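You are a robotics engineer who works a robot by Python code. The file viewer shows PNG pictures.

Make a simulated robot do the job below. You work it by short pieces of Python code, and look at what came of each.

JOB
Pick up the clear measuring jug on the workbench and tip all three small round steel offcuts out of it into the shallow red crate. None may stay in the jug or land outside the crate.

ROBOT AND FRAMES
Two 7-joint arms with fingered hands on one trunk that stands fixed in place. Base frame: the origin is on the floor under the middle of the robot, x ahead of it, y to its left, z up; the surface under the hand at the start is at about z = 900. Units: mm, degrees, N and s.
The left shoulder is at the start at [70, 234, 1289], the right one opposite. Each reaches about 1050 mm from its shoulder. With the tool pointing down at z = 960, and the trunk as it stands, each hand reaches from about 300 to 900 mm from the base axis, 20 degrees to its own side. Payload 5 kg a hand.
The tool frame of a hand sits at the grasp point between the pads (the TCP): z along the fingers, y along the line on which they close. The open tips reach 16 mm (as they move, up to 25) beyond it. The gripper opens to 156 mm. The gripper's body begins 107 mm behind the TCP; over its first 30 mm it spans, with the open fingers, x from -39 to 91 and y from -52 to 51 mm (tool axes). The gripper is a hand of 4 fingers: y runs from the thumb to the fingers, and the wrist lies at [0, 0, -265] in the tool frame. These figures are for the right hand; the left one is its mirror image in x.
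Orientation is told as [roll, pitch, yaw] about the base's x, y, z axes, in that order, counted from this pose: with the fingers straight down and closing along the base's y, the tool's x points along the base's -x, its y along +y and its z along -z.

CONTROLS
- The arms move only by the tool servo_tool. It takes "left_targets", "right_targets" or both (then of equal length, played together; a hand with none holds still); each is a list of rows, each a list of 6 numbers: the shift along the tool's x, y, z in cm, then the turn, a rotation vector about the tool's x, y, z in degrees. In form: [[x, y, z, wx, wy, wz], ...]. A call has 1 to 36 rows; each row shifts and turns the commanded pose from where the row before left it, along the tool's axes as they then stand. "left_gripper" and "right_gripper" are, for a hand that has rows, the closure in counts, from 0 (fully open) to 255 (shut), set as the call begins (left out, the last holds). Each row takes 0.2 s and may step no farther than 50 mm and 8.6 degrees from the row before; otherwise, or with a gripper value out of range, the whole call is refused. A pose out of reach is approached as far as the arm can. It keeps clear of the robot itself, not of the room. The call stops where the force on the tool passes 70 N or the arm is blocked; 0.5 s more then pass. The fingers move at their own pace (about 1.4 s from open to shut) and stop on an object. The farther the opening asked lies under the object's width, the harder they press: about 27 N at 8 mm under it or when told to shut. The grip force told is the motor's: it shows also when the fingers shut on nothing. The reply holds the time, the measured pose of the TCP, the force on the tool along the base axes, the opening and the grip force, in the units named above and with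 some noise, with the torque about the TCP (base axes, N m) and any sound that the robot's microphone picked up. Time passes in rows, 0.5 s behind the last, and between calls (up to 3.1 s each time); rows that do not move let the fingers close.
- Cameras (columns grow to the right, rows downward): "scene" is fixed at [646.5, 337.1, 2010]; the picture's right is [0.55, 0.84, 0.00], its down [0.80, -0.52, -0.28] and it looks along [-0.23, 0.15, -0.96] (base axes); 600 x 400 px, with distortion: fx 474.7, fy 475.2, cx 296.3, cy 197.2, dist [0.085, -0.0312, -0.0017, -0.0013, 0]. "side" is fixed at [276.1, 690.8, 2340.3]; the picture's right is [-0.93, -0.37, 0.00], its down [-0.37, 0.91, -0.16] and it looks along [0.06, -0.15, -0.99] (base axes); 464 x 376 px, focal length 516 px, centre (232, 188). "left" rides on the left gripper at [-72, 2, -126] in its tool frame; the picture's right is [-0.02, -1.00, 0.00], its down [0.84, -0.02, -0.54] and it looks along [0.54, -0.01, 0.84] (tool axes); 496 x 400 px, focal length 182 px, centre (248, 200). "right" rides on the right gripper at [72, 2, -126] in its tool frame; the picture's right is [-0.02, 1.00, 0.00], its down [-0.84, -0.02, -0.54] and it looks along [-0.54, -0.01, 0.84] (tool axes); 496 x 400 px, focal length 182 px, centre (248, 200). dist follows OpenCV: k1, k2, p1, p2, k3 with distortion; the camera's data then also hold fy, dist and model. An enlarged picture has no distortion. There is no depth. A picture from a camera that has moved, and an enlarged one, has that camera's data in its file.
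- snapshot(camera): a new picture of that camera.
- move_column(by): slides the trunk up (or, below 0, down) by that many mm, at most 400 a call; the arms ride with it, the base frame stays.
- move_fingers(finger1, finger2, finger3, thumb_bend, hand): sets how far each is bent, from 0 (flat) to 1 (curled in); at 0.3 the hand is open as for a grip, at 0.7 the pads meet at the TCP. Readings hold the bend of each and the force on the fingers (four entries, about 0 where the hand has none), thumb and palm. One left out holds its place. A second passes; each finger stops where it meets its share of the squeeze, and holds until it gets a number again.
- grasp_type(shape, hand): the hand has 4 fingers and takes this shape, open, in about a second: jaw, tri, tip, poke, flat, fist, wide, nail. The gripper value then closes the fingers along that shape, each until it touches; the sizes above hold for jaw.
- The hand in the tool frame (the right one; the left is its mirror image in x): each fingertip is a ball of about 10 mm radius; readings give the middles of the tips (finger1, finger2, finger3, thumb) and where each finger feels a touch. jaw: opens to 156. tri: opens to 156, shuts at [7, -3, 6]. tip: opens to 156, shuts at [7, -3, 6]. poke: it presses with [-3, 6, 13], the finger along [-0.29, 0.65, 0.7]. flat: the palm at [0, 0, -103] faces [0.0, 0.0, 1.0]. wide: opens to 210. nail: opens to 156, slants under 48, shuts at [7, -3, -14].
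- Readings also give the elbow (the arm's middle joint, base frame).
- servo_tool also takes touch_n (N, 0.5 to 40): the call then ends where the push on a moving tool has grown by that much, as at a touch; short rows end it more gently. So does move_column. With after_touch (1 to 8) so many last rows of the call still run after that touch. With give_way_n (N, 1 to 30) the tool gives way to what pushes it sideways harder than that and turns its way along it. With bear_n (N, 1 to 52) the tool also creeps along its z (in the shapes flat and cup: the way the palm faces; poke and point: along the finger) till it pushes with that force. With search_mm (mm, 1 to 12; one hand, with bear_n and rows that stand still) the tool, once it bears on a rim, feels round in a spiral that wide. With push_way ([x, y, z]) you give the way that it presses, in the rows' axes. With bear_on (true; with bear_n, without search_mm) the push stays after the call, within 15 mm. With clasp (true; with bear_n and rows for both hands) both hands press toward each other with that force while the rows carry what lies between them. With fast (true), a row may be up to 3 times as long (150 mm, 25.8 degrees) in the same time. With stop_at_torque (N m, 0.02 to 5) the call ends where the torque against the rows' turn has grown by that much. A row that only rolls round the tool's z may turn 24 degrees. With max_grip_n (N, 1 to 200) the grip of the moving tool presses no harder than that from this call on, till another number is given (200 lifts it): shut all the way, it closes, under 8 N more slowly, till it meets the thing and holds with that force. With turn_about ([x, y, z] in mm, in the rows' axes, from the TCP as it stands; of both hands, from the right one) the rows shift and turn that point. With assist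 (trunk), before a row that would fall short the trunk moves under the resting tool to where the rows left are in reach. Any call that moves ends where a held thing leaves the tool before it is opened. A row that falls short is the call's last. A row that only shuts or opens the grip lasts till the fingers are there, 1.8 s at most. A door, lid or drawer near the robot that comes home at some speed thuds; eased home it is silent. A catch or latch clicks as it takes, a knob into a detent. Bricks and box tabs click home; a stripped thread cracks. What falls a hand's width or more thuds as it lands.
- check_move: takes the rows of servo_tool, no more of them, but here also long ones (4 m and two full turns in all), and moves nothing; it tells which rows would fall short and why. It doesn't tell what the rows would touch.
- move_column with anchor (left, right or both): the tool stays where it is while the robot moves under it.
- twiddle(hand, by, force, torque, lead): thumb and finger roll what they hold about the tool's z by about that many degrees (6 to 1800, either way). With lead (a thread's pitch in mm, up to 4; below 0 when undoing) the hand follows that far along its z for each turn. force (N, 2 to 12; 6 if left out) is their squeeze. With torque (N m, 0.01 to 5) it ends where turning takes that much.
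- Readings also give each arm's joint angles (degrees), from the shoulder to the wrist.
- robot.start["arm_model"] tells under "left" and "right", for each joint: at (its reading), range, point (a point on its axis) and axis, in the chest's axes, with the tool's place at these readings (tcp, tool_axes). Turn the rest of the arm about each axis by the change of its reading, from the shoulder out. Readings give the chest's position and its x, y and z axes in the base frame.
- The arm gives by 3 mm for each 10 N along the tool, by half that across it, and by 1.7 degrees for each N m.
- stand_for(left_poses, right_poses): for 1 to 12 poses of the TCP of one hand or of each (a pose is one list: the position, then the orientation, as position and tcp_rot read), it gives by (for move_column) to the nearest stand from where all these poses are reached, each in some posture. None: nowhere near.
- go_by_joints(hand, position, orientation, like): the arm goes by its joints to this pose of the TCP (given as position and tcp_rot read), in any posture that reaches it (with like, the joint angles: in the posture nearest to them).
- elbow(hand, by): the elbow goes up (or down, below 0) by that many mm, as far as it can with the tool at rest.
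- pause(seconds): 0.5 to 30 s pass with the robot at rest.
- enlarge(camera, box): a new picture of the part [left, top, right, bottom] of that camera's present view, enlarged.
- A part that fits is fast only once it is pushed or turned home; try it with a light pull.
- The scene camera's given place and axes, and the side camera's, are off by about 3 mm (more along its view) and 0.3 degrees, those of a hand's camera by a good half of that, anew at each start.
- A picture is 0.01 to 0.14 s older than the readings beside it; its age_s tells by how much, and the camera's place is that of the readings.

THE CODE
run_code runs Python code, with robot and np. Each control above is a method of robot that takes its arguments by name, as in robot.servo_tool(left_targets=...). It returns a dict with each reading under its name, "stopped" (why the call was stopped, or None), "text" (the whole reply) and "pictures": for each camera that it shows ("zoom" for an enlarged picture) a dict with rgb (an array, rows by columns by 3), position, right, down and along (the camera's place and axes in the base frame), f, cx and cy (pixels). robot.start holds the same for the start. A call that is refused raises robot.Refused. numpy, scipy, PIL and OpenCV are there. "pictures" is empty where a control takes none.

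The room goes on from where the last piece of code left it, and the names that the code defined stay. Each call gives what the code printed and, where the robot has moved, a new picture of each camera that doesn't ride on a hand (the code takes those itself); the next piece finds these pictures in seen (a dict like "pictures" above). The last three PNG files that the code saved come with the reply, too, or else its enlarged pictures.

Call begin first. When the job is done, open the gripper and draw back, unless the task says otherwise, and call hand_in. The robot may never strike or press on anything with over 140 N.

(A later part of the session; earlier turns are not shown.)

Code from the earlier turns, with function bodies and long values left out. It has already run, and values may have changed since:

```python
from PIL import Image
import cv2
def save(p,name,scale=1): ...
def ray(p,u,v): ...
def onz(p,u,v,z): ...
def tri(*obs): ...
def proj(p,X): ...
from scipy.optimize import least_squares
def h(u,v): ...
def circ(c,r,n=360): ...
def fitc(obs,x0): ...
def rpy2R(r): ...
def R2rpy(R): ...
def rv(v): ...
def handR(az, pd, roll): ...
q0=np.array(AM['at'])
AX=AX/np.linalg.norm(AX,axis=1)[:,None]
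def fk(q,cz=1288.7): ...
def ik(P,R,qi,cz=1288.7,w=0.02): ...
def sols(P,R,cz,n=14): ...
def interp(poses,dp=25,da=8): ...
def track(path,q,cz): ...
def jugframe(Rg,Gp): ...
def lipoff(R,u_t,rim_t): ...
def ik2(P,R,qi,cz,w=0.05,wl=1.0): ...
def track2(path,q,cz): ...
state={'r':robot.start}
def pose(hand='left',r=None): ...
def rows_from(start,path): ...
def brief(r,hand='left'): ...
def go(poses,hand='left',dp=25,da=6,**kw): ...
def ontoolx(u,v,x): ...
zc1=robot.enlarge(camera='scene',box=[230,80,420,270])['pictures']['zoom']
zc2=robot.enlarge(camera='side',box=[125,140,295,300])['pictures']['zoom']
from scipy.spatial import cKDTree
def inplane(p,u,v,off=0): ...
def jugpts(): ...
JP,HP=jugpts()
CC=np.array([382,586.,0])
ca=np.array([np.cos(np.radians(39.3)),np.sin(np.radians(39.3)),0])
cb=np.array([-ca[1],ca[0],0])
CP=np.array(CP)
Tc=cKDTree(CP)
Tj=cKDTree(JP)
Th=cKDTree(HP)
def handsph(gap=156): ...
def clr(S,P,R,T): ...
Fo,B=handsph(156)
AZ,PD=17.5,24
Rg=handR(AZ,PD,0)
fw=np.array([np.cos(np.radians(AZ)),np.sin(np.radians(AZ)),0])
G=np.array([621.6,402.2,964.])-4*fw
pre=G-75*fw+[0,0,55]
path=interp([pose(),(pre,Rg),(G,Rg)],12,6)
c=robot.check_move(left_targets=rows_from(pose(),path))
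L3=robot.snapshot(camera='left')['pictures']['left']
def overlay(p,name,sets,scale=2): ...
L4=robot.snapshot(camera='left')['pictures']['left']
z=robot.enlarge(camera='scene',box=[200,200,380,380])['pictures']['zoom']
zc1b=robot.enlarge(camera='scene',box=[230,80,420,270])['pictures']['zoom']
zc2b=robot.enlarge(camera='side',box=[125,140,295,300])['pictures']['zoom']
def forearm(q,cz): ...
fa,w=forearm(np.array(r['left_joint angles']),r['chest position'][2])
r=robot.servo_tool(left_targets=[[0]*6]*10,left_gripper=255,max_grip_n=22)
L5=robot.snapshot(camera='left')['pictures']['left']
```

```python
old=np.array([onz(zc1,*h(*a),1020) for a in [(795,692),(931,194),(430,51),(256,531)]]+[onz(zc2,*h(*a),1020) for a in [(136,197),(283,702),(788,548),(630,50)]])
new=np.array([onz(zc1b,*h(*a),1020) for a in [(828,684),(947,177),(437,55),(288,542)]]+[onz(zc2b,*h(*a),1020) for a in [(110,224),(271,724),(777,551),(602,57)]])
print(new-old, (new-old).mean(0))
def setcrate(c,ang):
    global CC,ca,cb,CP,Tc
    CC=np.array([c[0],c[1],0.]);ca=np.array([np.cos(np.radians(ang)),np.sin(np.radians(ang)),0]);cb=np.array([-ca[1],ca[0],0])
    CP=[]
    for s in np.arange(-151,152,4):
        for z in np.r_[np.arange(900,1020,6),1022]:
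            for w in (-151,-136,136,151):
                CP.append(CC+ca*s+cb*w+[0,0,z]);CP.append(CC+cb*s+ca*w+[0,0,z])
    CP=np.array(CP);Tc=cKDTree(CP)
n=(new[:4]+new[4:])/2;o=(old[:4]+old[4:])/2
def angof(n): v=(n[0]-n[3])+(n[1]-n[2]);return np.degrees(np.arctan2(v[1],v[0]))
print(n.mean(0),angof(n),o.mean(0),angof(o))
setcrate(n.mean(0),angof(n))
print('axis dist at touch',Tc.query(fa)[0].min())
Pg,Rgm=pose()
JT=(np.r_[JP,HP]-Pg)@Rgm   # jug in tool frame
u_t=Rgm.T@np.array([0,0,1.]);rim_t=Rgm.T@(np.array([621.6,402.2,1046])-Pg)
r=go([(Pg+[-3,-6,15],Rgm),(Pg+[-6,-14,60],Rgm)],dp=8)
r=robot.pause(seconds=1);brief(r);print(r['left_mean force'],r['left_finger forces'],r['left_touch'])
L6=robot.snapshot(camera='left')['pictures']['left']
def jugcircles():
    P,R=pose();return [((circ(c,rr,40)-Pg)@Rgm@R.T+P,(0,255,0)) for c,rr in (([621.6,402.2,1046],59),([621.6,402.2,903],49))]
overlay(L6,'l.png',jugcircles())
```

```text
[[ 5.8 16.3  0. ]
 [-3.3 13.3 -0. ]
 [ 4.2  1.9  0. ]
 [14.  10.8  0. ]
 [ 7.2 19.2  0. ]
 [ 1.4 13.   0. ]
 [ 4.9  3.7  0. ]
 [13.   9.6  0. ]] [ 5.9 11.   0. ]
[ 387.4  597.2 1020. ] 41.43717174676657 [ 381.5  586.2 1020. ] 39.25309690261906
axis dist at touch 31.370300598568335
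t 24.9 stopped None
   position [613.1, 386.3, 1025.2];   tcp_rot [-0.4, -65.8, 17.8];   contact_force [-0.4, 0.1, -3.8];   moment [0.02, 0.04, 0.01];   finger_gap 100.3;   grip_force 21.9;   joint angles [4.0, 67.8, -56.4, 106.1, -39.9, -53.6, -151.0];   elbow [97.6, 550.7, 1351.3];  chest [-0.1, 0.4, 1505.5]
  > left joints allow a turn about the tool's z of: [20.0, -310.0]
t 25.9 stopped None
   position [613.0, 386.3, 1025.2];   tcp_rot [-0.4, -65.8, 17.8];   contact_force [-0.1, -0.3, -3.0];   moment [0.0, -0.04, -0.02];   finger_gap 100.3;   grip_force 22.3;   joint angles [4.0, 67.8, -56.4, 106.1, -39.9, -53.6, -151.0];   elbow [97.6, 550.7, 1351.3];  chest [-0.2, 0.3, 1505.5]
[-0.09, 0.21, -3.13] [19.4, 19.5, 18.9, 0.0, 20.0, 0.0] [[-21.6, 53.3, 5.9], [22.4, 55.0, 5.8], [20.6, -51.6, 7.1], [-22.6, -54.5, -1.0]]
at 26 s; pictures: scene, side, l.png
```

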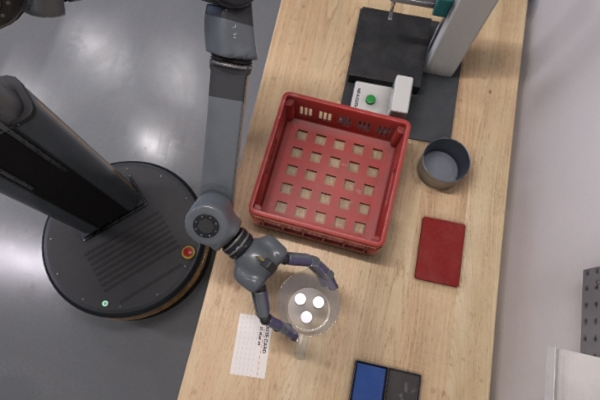

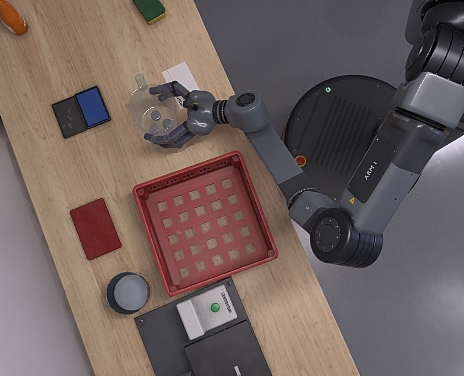

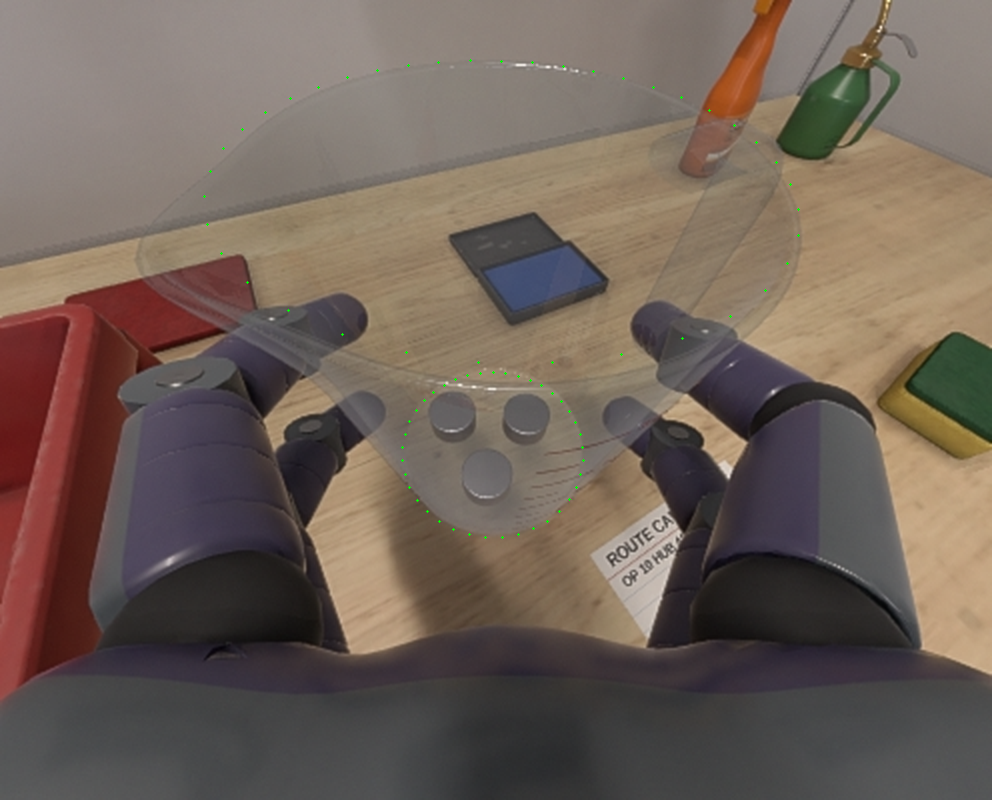

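```python
Fc,_=handsph(101)
JS=np.c_[JT[::3],np.full(len(JT[::3]),3.)]
def clear_all(P,R,q=None,cz=1505.5):
    out=[clr(JS,P,R,Tc),clr(np.r_[Fc,B],P,R,Tc),((np.r_[Fc,B,JS][:,:3]@R.T+P)[:,2]-np.r_[Fc,B,JS][:,3]).min()-914]
    if q is not None: out.append(Tc.query(forearm(q,cz)[0])[0].min()-40)
    return np.array(out)
def pourplan(az,oa,ob,seq,minc=22,lipmin=955):
    ps=[]
    for roll,ph,zmin in seq:
        R=handR(az,ph,roll);lo,th,u=lipoff(R,u_t,rim_t)
        xy=CC+oa*ca+ob*cb
        z=1140.
        while z>zmin and z-2+lo[2]>lipmin and clear_all(xy+[0,0,z-2],R)[:2].min()>minc: z-=2
        ps.append((xy+[0,0,z],R))
    return ps
seq=[(0,24,1135),(-30,24,1120),(-60,24,1080),(-80,24,1040),(-100,24,1000),(-115,24,1000),(-130,22,1000),(-145,19,1000),(-160,16,1000),(-172,12,1000)]
qn=np.array(state['r']['left_joint angles'])
for az in (30,42):
    ps=pourplan(az,30,-30,seq)
    Q,E=track2(interp([pose(),(np.array([600,395,1140.]),Rgm),ps[0]],40,10),qn,1505.5);q=Q[-1]
    print('az',az,'carry',q,E.max())
    for (P,R),s in zip(ps,seq):
        q,e=ik2(P,R,q,1505.5);lo,th,u=lipoff(R,u_t,rim_t);l=P+lo-CC
        print(s[:2],P,'tilt',round(th),'lip',np.array([l@ca,l@cb,l[2]]).round(),'clr',clear_all(P,R,q).round(),q.round(),round(e,1))
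```

```text
az 30 carry [   1.2  116.1  -74.8  124.9  -44.1  -60.  -107.6] 0.01360295271266724
(0, 24) [ 429.7  594.5 1134. ] tilt 0 lip [  -3.  -77. 1215.] clr [ 70.  88. 153. 167.] [   1.  116.  -75.  125.  -44.  -60. -108.] 0.0
(-30, 24) [ 429.7  594.5 1120. ] tilt 27 lip [  41.   60. 1165.] clr [ 64. 100. 124. 152.] [  6. 113. -79. 123. -45. -60. -80.] 0.0
(-60, 24) [ 429.7  594.5 1080. ] tilt 54 lip [  29.   71. 1079.] clr [ 52.  63.  85. 113.] [  8. 106. -82. 118. -46. -60. -51.] 0.0
(-80, 24) [ 429.7  594.5 1040. ] tilt 72 lip [  20.   66. 1008.] clr [35. 33. 52. 76.] [  9.  99. -83. 112. -48. -61. -31.] 0.0
(-100, 24) [ 429.7  594.5 1028. ] tilt 89 lip [ 12.  51. 969.] clr [30. 22. 40. 65.] [  9.  97. -84. 110. -48. -61. -11.] 0.0
(-115, 24) [ 429.7  594.5 1030. ] tilt 101 lip [  7.  35. 955.] clr [26. 24. 38. 67.] [ 10.  97. -85. 111. -48. -61.   3.] 0.0
(-130, 22) [ 429.7  594.5 1044. ] tilt 113 lip [  7.  16. 956.] clr [26. 26. 39. 73.] [ 11.  98. -86. 112. -49. -63.  19.] 0.0
(-145, 19) [ 429.7  594.5 1066. ] tilt 125 lip [ 11.  -4. 969.] clr [49. 22. 52. 83.] [ 12. 100. -87. 113. -50. -66.  34.] 0.0
(-160, 16) [ 429.7  594.5 1086. ] tilt 135 lip [ 20. -21. 985.] clr [54. 23. 68. 90.] [ 13. 101. -88. 115. -51. -69.  50.] 0.0
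(-172, 12) [ 429.7  594.5 1100. ] tilt 143 lip [ 30. -30. 998.] clr [61. 23. 81. 88.] [ 13. 101. -89. 114. -53. -73.  62.] 0.0
az 42 carry [   1.   111.7  -70.9  129.1  -27.7  -68.8 -116.4] 0.01360295271266724
(0, 24) [ 429.7  594.5 1134. ] tilt 0 lip [   7.  -83. 1215.] clr [ 70.  87. 153. 166.] [   1.  112.  -71.  129.  -28.  -69. -116.] 0.0
(-30, 24) [ 429.7  594.5 1120. ] tilt 27 lip [  22.   60. 1165.] clr [ 61. 101. 124. 151.] [  5. 108. -75. 127. -29. -69. -88.] 0.0
(-60, 24) [ 429.7  594.5 1080. ] tilt 54 lip [   8.   69. 1079.] clr [ 44.  62.  85. 115.] [  7. 101. -78. 122. -31. -70. -59.] 0.0
(-80, 24) [ 429.7  594.5 1040. ] tilt 72 lip [   0.   62. 1008.] clr [29. 31. 52. 81.] [  7.  95. -79. 116. -33. -70. -39.] 0.0
(-100, 24) [ 429.7  594.5 1030. ] tilt 89 lip [ -5.  45. 971.] clr [26. 23. 42. 74.] [  7.  94. -79. 114. -33. -70. -19.] 0.0
(-115, 24) [ 429.7  594.5 1030. ] tilt 101 lip [ -6.  29. 955.] clr [24. 23. 38. 74.] [  8.  94. -80. 114. -33. -70.  -4.] 0.0
(-130, 22) [ 429.7  594.5 1054. ] tilt 113 lip [ -2.  10. 966.] clr [34. 23. 49. 87.] [  8.  96. -80. 117. -34. -72.  11.] 0.0
(-145, 19) [ 429.7  594.5 1074. ] tilt 125 lip [  6.  -9. 977.] clr [48. 22. 60. 94.] [  9.  97. -81. 118. -35. -75.  27.] 0.0
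(-160, 16) [ 429.7  594.5 1090. ] tilt 135 lip [ 18. -23. 989.] clr [53. 22. 72. 98.] [ 10.  97. -82. 119. -37. -78.  42.] 0.0
(-172, 12) [ 429.7  594.5 1102. ] tilt 143 lip [  30.  -30. 1000.] clr [48. 22. 83. 95.] [ 10.  96. -83. 118. -39. -82.  55.] 0.0
at 26 s; pictures: none, as the robot has not moved
```

```python
ps=pourplan(35,33,-27,seq,minc=25,lipmin=960)
for (P,R),s in zip(ps,seq):
    lo,th,u=lipoff(R,u_t,rim_t);l=P+lo-CC
    print(s[:2],P,'tilt',round(th),'lip',np.array([l@ca,l@cb,l[2]]).round(),'clr',clear_all(P,R).round())
carry=[(np.array([605,390,1145.]),Rgm),(ps[0][0]+[0,0,10],ps[0][1])]
print(robot.check_move(left_targets=rows_from(pose(),carry+ps))['text'])
r=go(carry,dp=14,da=3)
print(r['left_finger forces'],r['left_touch'])
L7=robot.snapshot(camera='left')['pictures']['left'];overlay(L7,'l.png',jugcircles())
```

```text
(0, 24) [ 430.   598.8 1134. ] tilt 0 lip [   4.  -77. 1215.] clr [ 67.  89. 153.]
(-30, 24) [ 430.   598.8 1120. ] tilt 27 lip [  36.   63. 1165.] clr [ 61. 102. 124.]
(-60, 24) [ 430.   598.8 1080. ] tilt 54 lip [  24.   74. 1079.] clr [45. 64. 85.]
(-80, 24) [ 430.   598.8 1040. ] tilt 72 lip [  15.   68. 1008.] clr [35. 33. 52.]
(-100, 24) [ 430.   598.8 1032. ] tilt 89 lip [  8.  52. 973.] clr [31. 26. 44.]
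(-115, 24) [ 430.   598.8 1036. ] tilt 101 lip [  5.  36. 961.] clr [28. 30. 44.]
(-130, 22) [ 430.   598.8 1050. ] tilt 113 lip [  6.  17. 962.] clr [32. 27. 45.]
(-145, 19) [ 430.   598.8 1074. ] tilt 125 lip [ 12.  -3. 977.] clr [47. 27. 60.]
(-160, 16) [ 430.   598.8 1090. ] tilt 135 lip [ 22. -19. 989.] clr [50. 25. 72.]
(-172, 12) [ 430.   598.8 1104. ] tilt 143 lip [  33.  -27. 1002.] clr [59. 26. 85.]
every row is in reach
left fingertips at the last pose, as now bent (base frame): [[461.0, 551.0, 1073.0], [471.0, 552.0, 1116.0], [407.0, 649.0, 1132.0], [395.0, 652.0, 1089.0]]
t 32.9 stopped None
   position [428.5, 596.9, 1143.4];   tcp_rot [0.1, -66.6, 35.1];   contact_force [0.2, 0.0, -2.7];   moment [-0.01, 0.04, 0.0];   finger_gap 100.3;   grip_force 22.4;   joint angles [0.0, 116.6, -72.5, 127.9, -36.8, -63.9, -110.3];   elbow [81.8, 562.4, 1634.1];  chest [-0.1, 0.1, 1505.7]
  > left joints allow a turn about the tool's z of: [90.0, -320.0]
[19.3, 19.4, 18.9, 0.0, 19.7, 0.0] [[-22.2, 53.9, 4.9], [22.4, 54.1, 6.1], [20.8, -51.6, 7.4], [-21.7, -55.2, -0.9]]
at 33 s; pictures: scene, side, l.png
```

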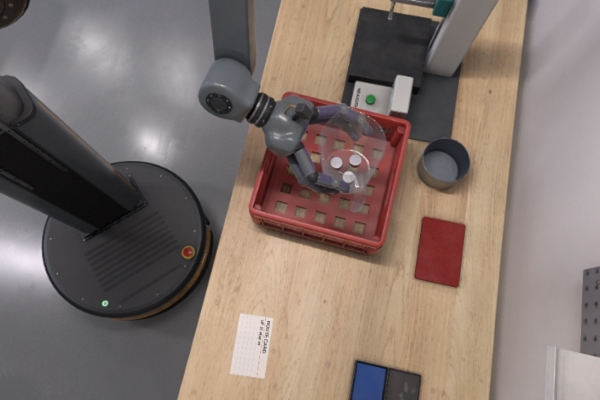

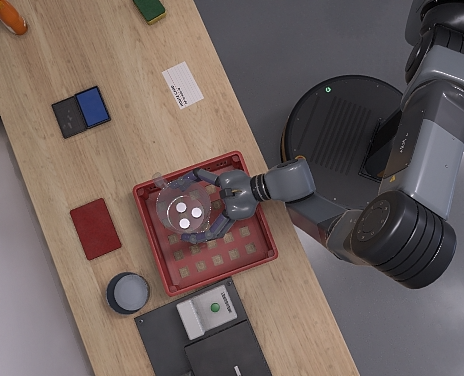

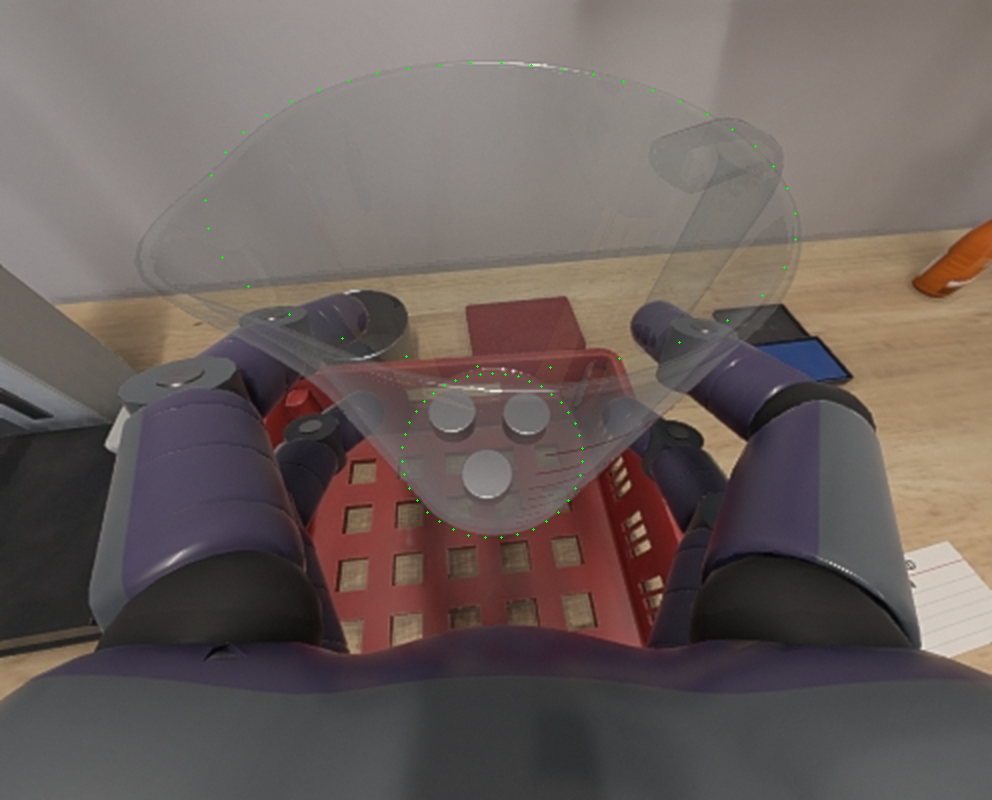

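```python
r=go(ps[1:4],dp=8,da=3.5,touch_n=6)
print(r['left_finger forces'],r['left_touch'])
L8=robot.snapshot(camera='left')['pictures']['left'];overlay(L8,'l.png',jugcircles())
z=robot.enlarge(camera='scene',box=[230,80,420,270])['pictures']['zoom'];save(z,'zc1.png',2)
z=robot.enlarge(camera='side',box=[125,140,295,300])['pictures']['zoom'];save(z,'zc2.png',2)
P,R=pose();print(clear_all(P,R,np.array(r['left_joint angles'])))
```

```text
t 38.4 stopped None
   position [429.4, 598.8, 1038.8];   tcp_rot [-65.4, -9.1, 120.6];   contact_force [-0.5, 0.3, -3.6];   moment [0.05, 0.1, 0.01];   finger_gap 100.3;   grip_force 22.1;   joint angles [8.4, 98.2, -82.2, 113.6, -41.6, -64.0, -34.3];   elbow [71.5, 586.8, 1521.7];  chest [-0.0, 0.3, 1505.7]
  > left joints allow a turn about the tool's z of: [140.0, -210.0]
[20.3, 20.9, 18.7, 0.0, 19.6, 0.0] [[-22.0, 55.2, 5.2], [22.2, 55.2, 5.9], [20.6, -51.1, 7.0], [-21.7, -55.0, -1.8]]
[35.7 32.7 51.1 78.7]
at 38 s; pictures: scene, side, l.png, zc1.png, zc2.png
```

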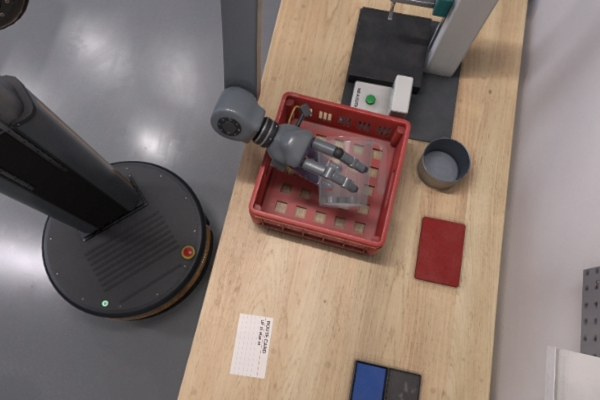

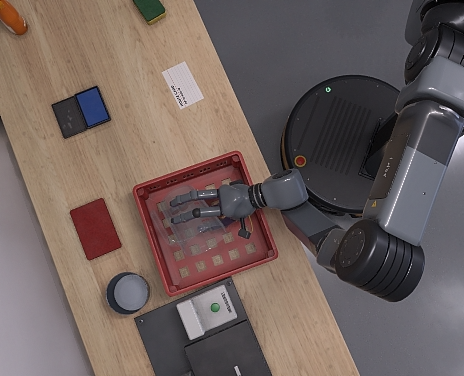

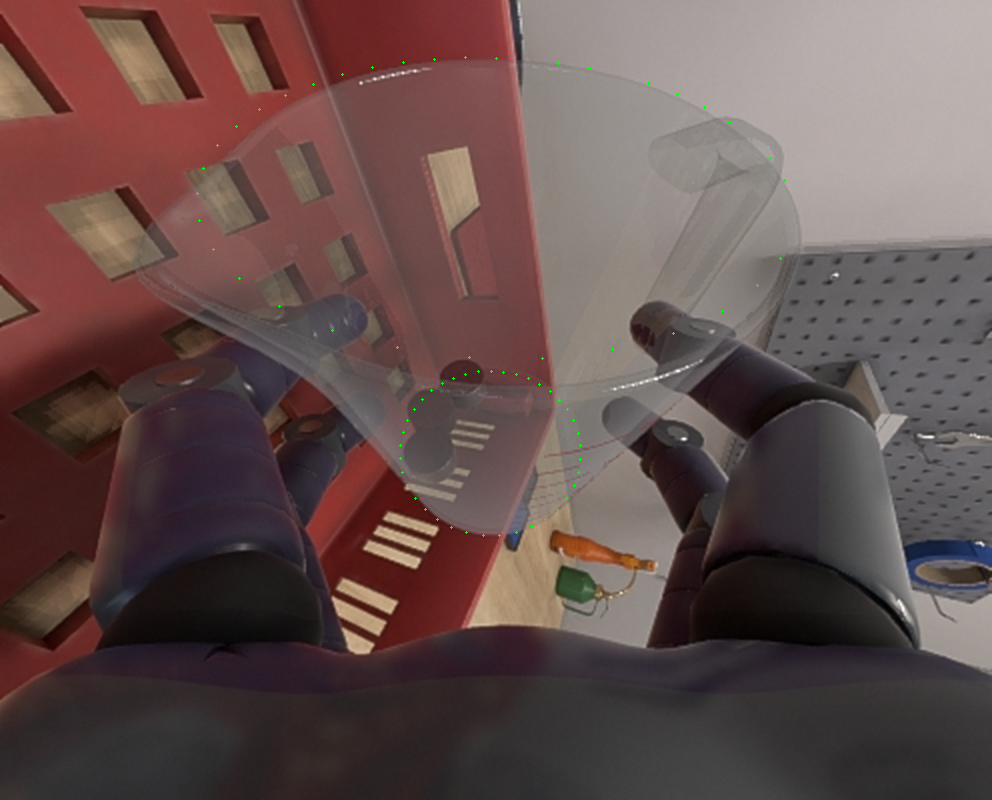

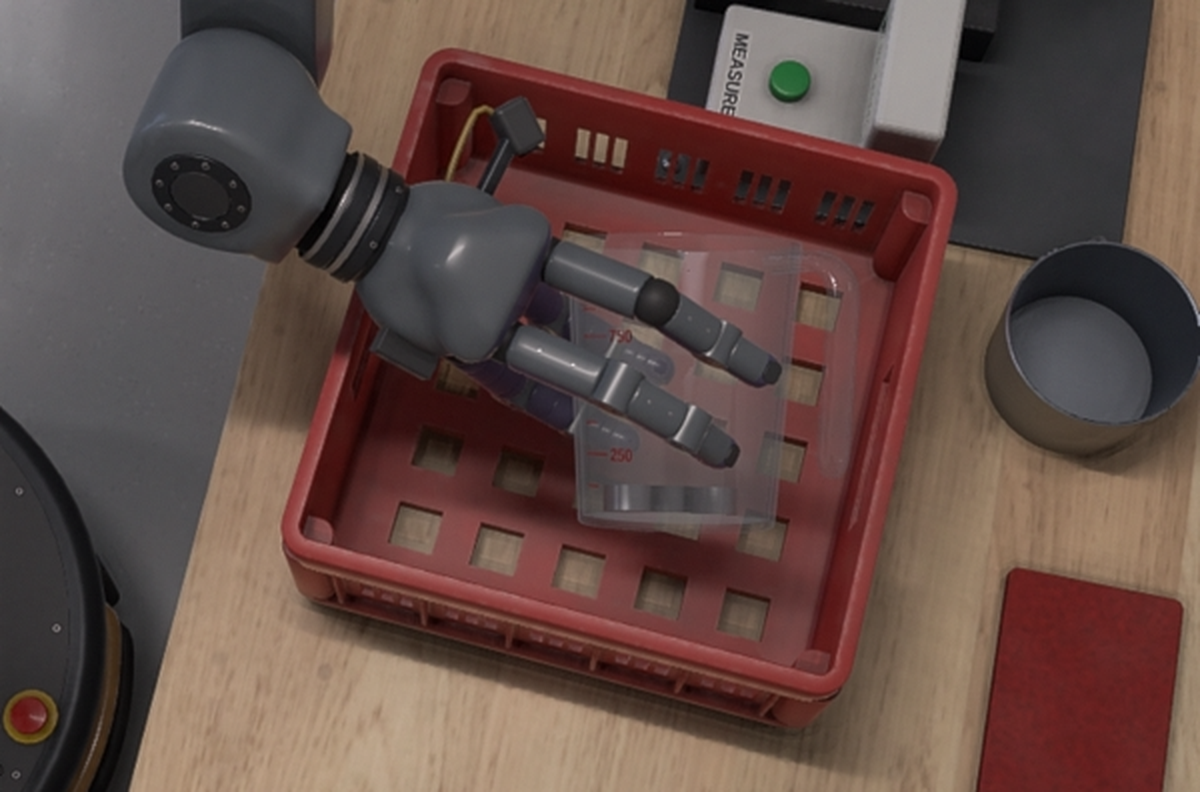

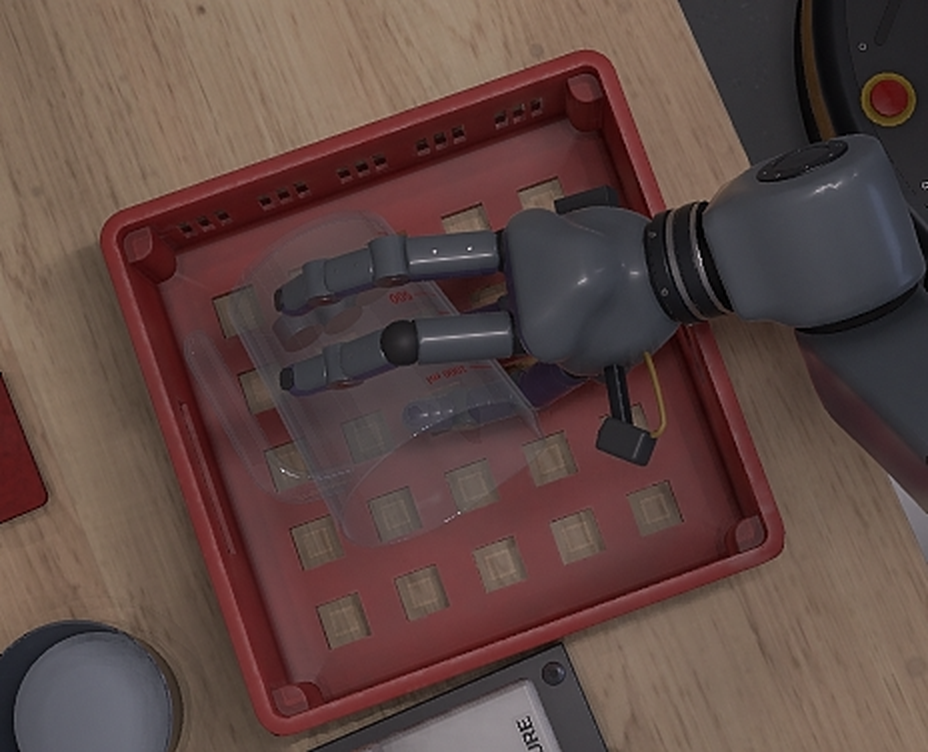

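```python
r=go(ps[4:7],dp=5,da=1.8,touch_n=8)
r=robot.pause(seconds=1.5);brief(r);print(r['left_mean force'])
print(r['left_finger forces'],r['left_touch'])
L9=robot.snapshot(camera='left')['pictures']['left'];overlay(L9,'l.png',jugcircles())
z=robot.enlarge(camera='scene',box=[230,80,420,270])['pictures']['zoom'];save(z,'zc1.png',2)
z=robot.enlarge(camera='side',box=[125,140,295,300])['pictures']['zoom'];save(z,'zc2.png',2)
P,R=pose();print(clear_all(P,R,np.array(r['left_joint angles'])))
```

```text
t 44.8 stopped None
   position [430.4, 598.9, 1051.6];   tcp_rot [-62.4, 36.8, 142.3];   contact_force [-1.1, -0.6, -1.4];   moment [0.01, -0.02, 0.04];   finger_gap 100.2;   grip_force 22.1;   joint angles [10.4, 98.3, -84.1, 114.1, -42.5, -66.5, 15.9];   elbow [70.3, 589.0, 1525.8];  chest [-0.3, -0.3, 1505.7]
  > left joints allow a turn about the tool's z of: [190.0, -160.0]
t 46.4 stopped None
   position [430.4, 599.0, 1051.4];   tcp_rot [-62.4, 36.7, 142.3];   contact_force [0.4, 0.3, -1.3];   moment [-0.03, -0.03, -0.01];   finger_gap 100.2;   grip_force 21.8;   joint angles [10.4, 98.3, -84.1, 114.0, -42.5, -66.5, 15.9];   elbow [70.3, 589.0, 1525.8];  chest [-0.2, -0.1, 1505.7]
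[-0.24, -0.12, -1.48]
[20.0, 20.2, 19.1, 0.0, 19.8, 0.1] [[-21.8, 55.4, 5.0], [21.8, 54.5, 6.1], [21.9, -51.3, 7.1], [-22.3, -54.6, -2.4]]
[32.8 27.6 46.5 80.5]
at 46 s; pictures: scene, side, l.png, zc1.png, zc2.png
```

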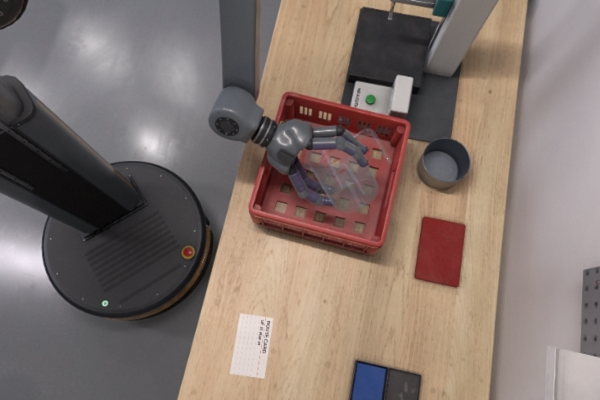

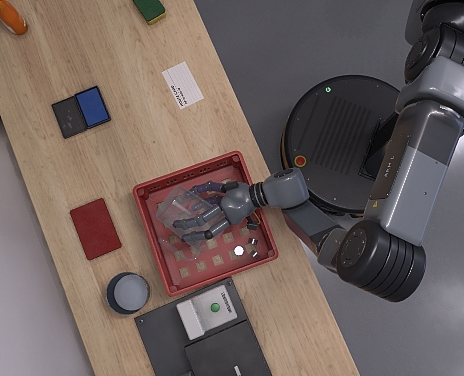

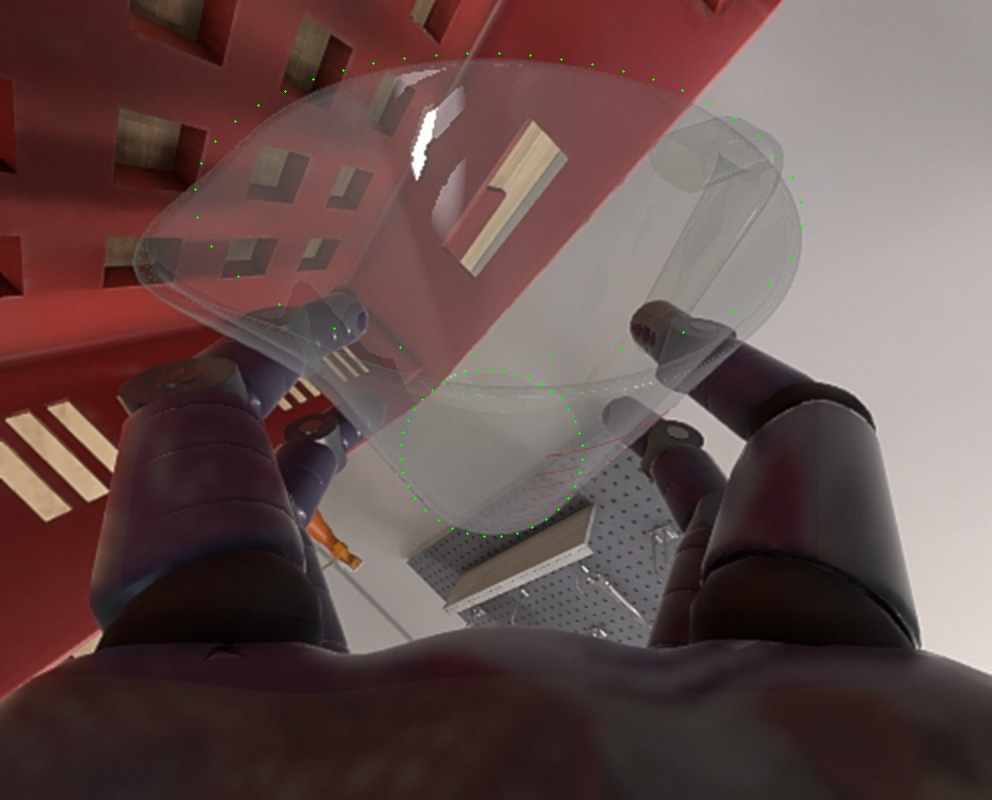

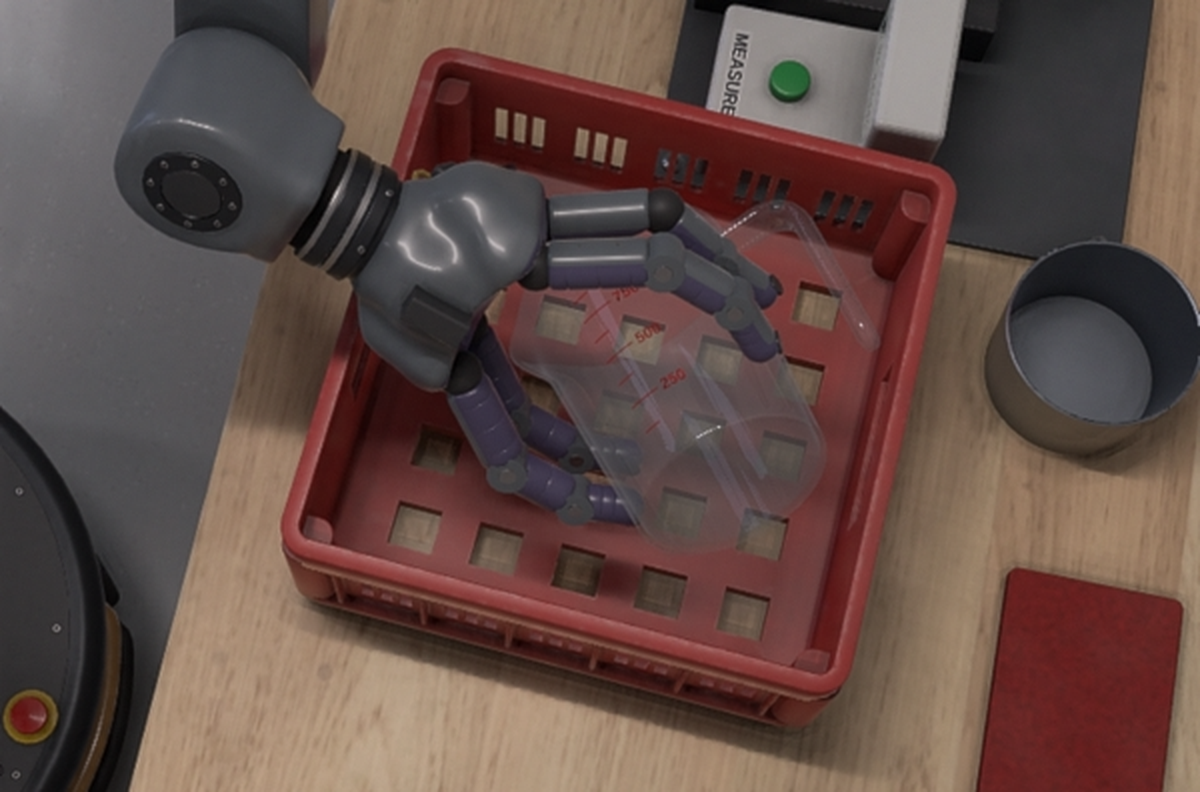

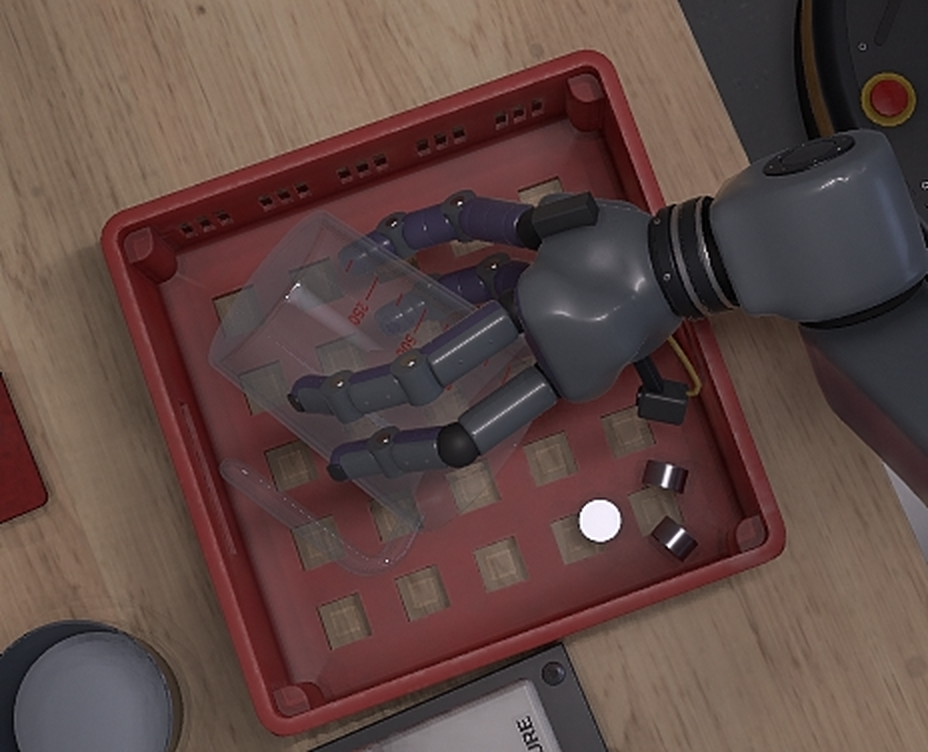

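```python
back=[(P_+[0,0,dz],R_) for (P_,R_),dz in zip([ps[5],ps[4],ps[3],ps[2],ps[1],ps[0]],[22,35,40,25,15,12])]
print(np.array([clear_all(*p) for p in interp([pose()]+back,8,4)]).min(0))
r=go(back,dp=10,da=4.5)
Rp=rv([0,0,5])@Rgm
r=go([(np.array([612,388,1145.]),Rp),(np.array([616,390,1030.]),Rp)],dp=18,da=3)
L10=robot.snapshot(camera='left')['pictures']['left'];overlay(L10,'l.png',jugcircles())
z=robot.enlarge(camera='side',box=[125,140,295,300])['pictures']['zoom'];save(z,'zc2.png',2)
```

```text
[31.5 33.4 50.9]
t 53.1 stopped None
   position [430.4, 599.4, 1145.8];   tcp_rot [0.0, -65.8, 35.5];   contact_force [-0.3, -0.3, -1.7];   moment [0.03, 0.02, -0.01];   finger_gap 99.5;   grip_force 21.9;   joint angles [-4.1, 118.8, -69.0, 128.5, -35.4, -63.3, -108.3];   elbow [95.8, 556.7, 1644.7];  chest [0.5, -0.1, 1504.4]
  > left joints allow a turn about the tool's z of: [90.0, -330.0]
t 58.3 stopped None
   position [616.5, 387.8, 1029.4];   tcp_rot [-0.9, -65.9, 22.7];   contact_force [-1.3, 0.1, -2.2];   moment [-0.03, 0.01, 0.01];   finger_gap 99.5;   grip_force 22.0;   joint angles [1.2, 64.2, -51.4, 106.9, -37.1, -57.7, -155.4];   elbow [94.0, 535.3, 1326.2];  chest [0.4, -0.1, 1504.4]
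  > left joints allow a turn about the tool's z of: [20.0, -270.0]
at 58 s; pictures: scene, side, l.png, zc2.png
```

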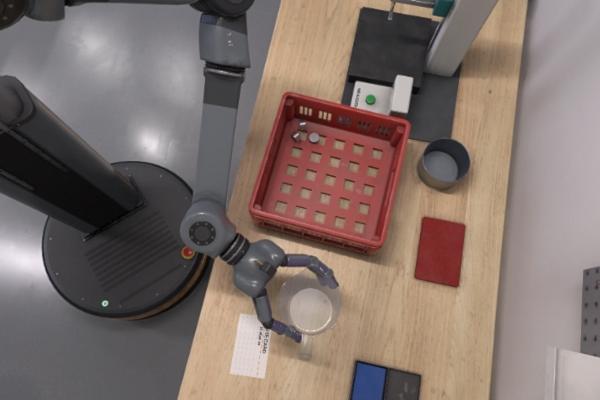

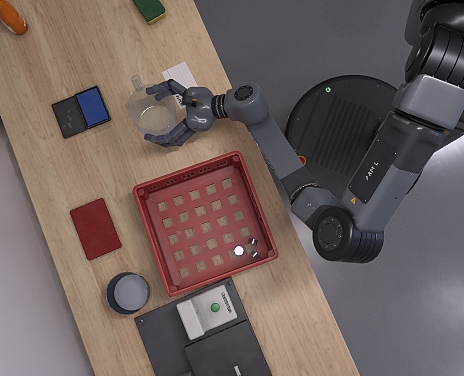

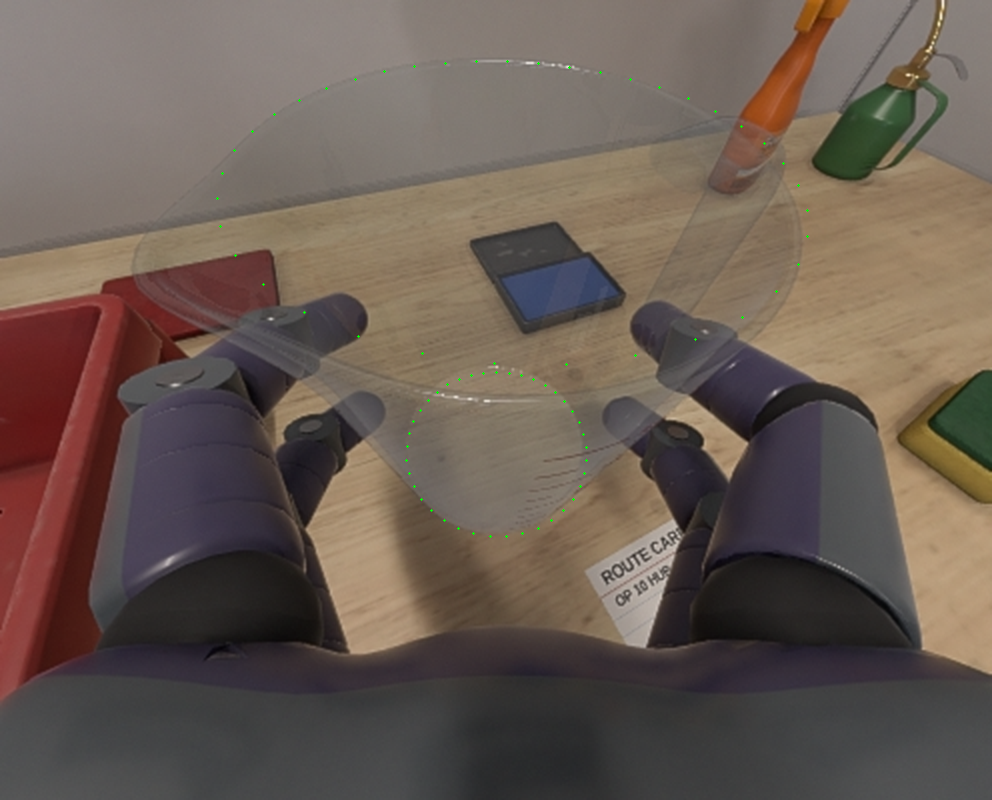

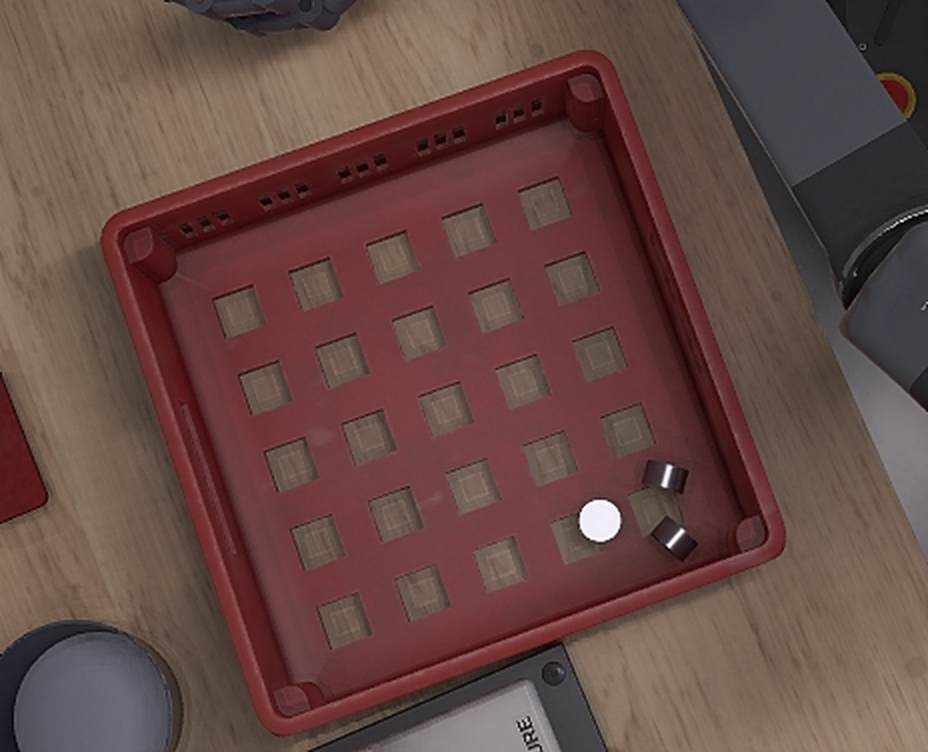

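```python
cam=dict(position=np.array([-72,2,-126.]),right=np.array([-0.02,-1,0]),down=np.array([0.84,-0.02,-0.54]),along=np.array([0.54,-0.01,0.84]),f=182,cx=248,cy=200)
rimT=(circ([621.6,402.2,1046],59,200)-Pg)@Rgm;baseT=(circ([621.6,402.2,903],49,200)-Pg)@Rgm
def feats(x):
    M=rv([0,x[0],0]);t=np.array([x[1],0,x[2]])
    a=proj(cam,rimT@M.T+t)*2;b=proj(cam,baseT@M.T+t)*2
    return np.array([a[:,1].min(),a[:,1].max(),a[:,0].max(),b[:,1].max()])
f0=feats([0,0,0]);d=np.array([60-66,399-352,802-789,535-531])
s=least_squares(lambda x:feats(x)-f0-d,[0,0,0]);print(s.x,s.fun)
M=rv([0,s.x[0],0]);t=np.array([s.x[1],0,s.x[2]])
Rput=Rp@M.T
print('hand pitch down',np.degrees(np.arcsin(-Rput[2,2])))
basec=M@(Rgm.T@(np.array([621.6,402.2,900])-Pg))+t
target=np.array([620.,391.,900.])
Pput=target-Rput@basec;print(Pput)
q,e=ik2(Pput,Rput,np.array(state['r']['left_joint angles']),1504.4)
print(q,'forearm axis dist',Tc.query(forearm(q,1504.4)[0])[0].min(),'hand',clr(np.r_[Fo,B],Pput,Rput,Tc))
```

```text
[-2.   0.9 -3. ] [ 1.1 -0.1  0.9 -1.4]
hand pitch down 26.129176651582288
[620.4 390.6 963.9]
[   3.5   57.5  -54.7   96.3  -40.1  -53.9 -152.8] forearm axis dist 60.817097132859175 hand 48.39668564246904
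at 58 s; pictures: none, as the robot has not moved
```

```python
r=go([(Pput+[0,0,14],Rput)],dp=8,touch_n=4)
r=go([(Pput+[0,0,-5],Rput)],dp=1.5,touch_n=2)
r=robot.pause(seconds=0.8);brief(r);print(r['left_mean force'])
L11=robot.snapshot(camera='left')['pictures']['left'];overlay(L11,'l.png',[(circ([620,391,1046],59,40),(0,255,0)),(circ([620,391,903],49,40),(0,255,0))])
```

```text
t 61.0 stopped None
   position [618.4, 391.6, 978.2];   tcp_rot [-0.4, -63.8, 22.8];   contact_force [0.2, 0.3, -1.3];   moment [0.03, -0.01, 0.0];   finger_gap 99.5;   grip_force 21.8;   joint angles [2.5, 59.1, -53.2, 99.3, -38.6, -54.8, -154.3];   elbow [96.5, 522.1, 1303.5];  chest [0.4, -0.2, 1504.4]
  > left joints allow a turn about the tool's z of: [20.0, -260.0]
t 63.9 stopped stopped in row 12 (left hand): the force on the tool changed by as much as was asked; the commanded pose now lies on the row's line, as far along as the tool got
   position [621.2, 390.9, 965.2];   tcp_rot [-0.3, -63.8, 22.7];   contact_force [0.4, -0.3, -0.8];   moment [-0.02, 0.01, 0.01];   finger_gap 99.4;   grip_force 22.5;   joint angles [3.0, 57.5, -53.8, 96.6, -39.9, -53.8, -153.4];   elbow [99.3, 516.2, 1290.2];  chest [0.6, 0.1, 1504.4]
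  > left joints allow a turn about the tool's z of: [20.0, -260.0]
  > stopped in row 12 (left hand): the force on the tool changed by as much as was asked; the commanded pose now lies on the row's line, as far along as the tool got
t 64.7 stopped None
   position [621.1, 390.8, 965.3];   tcp_rot [-0.3, -63.9, 22.8];   contact_force [-0.5, 0.7, -1.2];   moment [-0.01, 0.05, -0.01];   finger_gap 99.4;   grip_force 22.4;   joint angles [3.0, 57.5, -53.8, 96.5, -40.0, -53.8, -153.3];   elbow [99.3, 516.2, 1290.2];  chest [0.3, -0.2, 1504.4]
[-0.27, -0.33, -1.51]
at 65 s; pictures: scene, side, l.png
```

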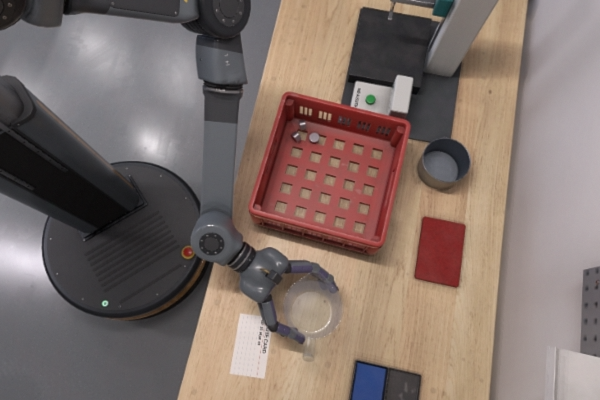

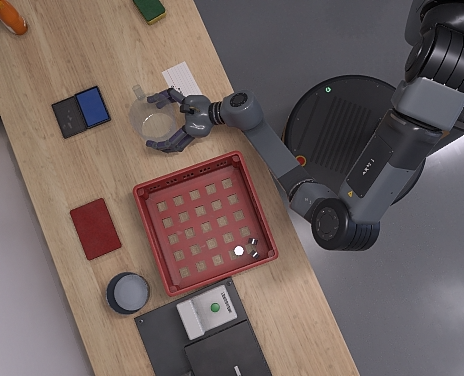

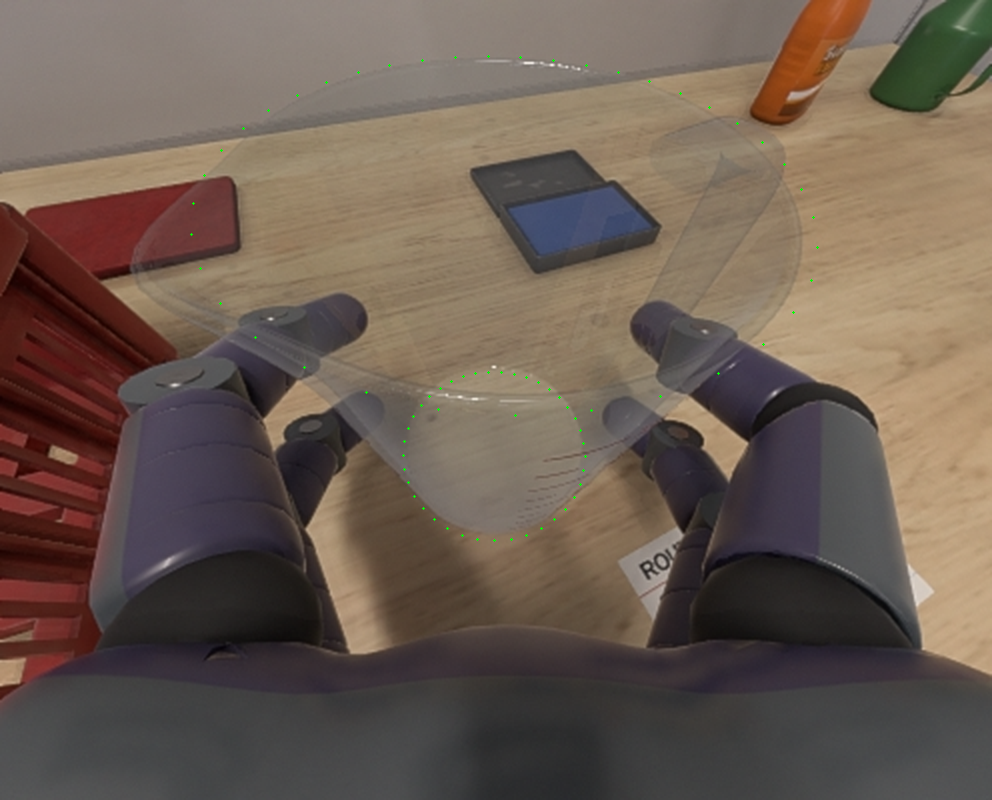

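```python
P,R=pose()
step=[float(v) for v in R.T@np.array([0,0,-0.06])]+[0,0,0]
for i in range(6):
    r=robot.servo_tool(left_targets=[step]+[[0]*6]*3);state['r']=r
    print(r['left_position'],r.get('left_mean force'),r['left_contact_force'],r['stopped'])
    if r.get('left_mean force',r['left_contact_force'])[2]>-0.3: break
```

```text
[621.4, 390.9, 965.1] [0.26, 0.17, 0.12] [0.2, -0.6, 0.3] None
at 66 s; pictures: scene, side
```

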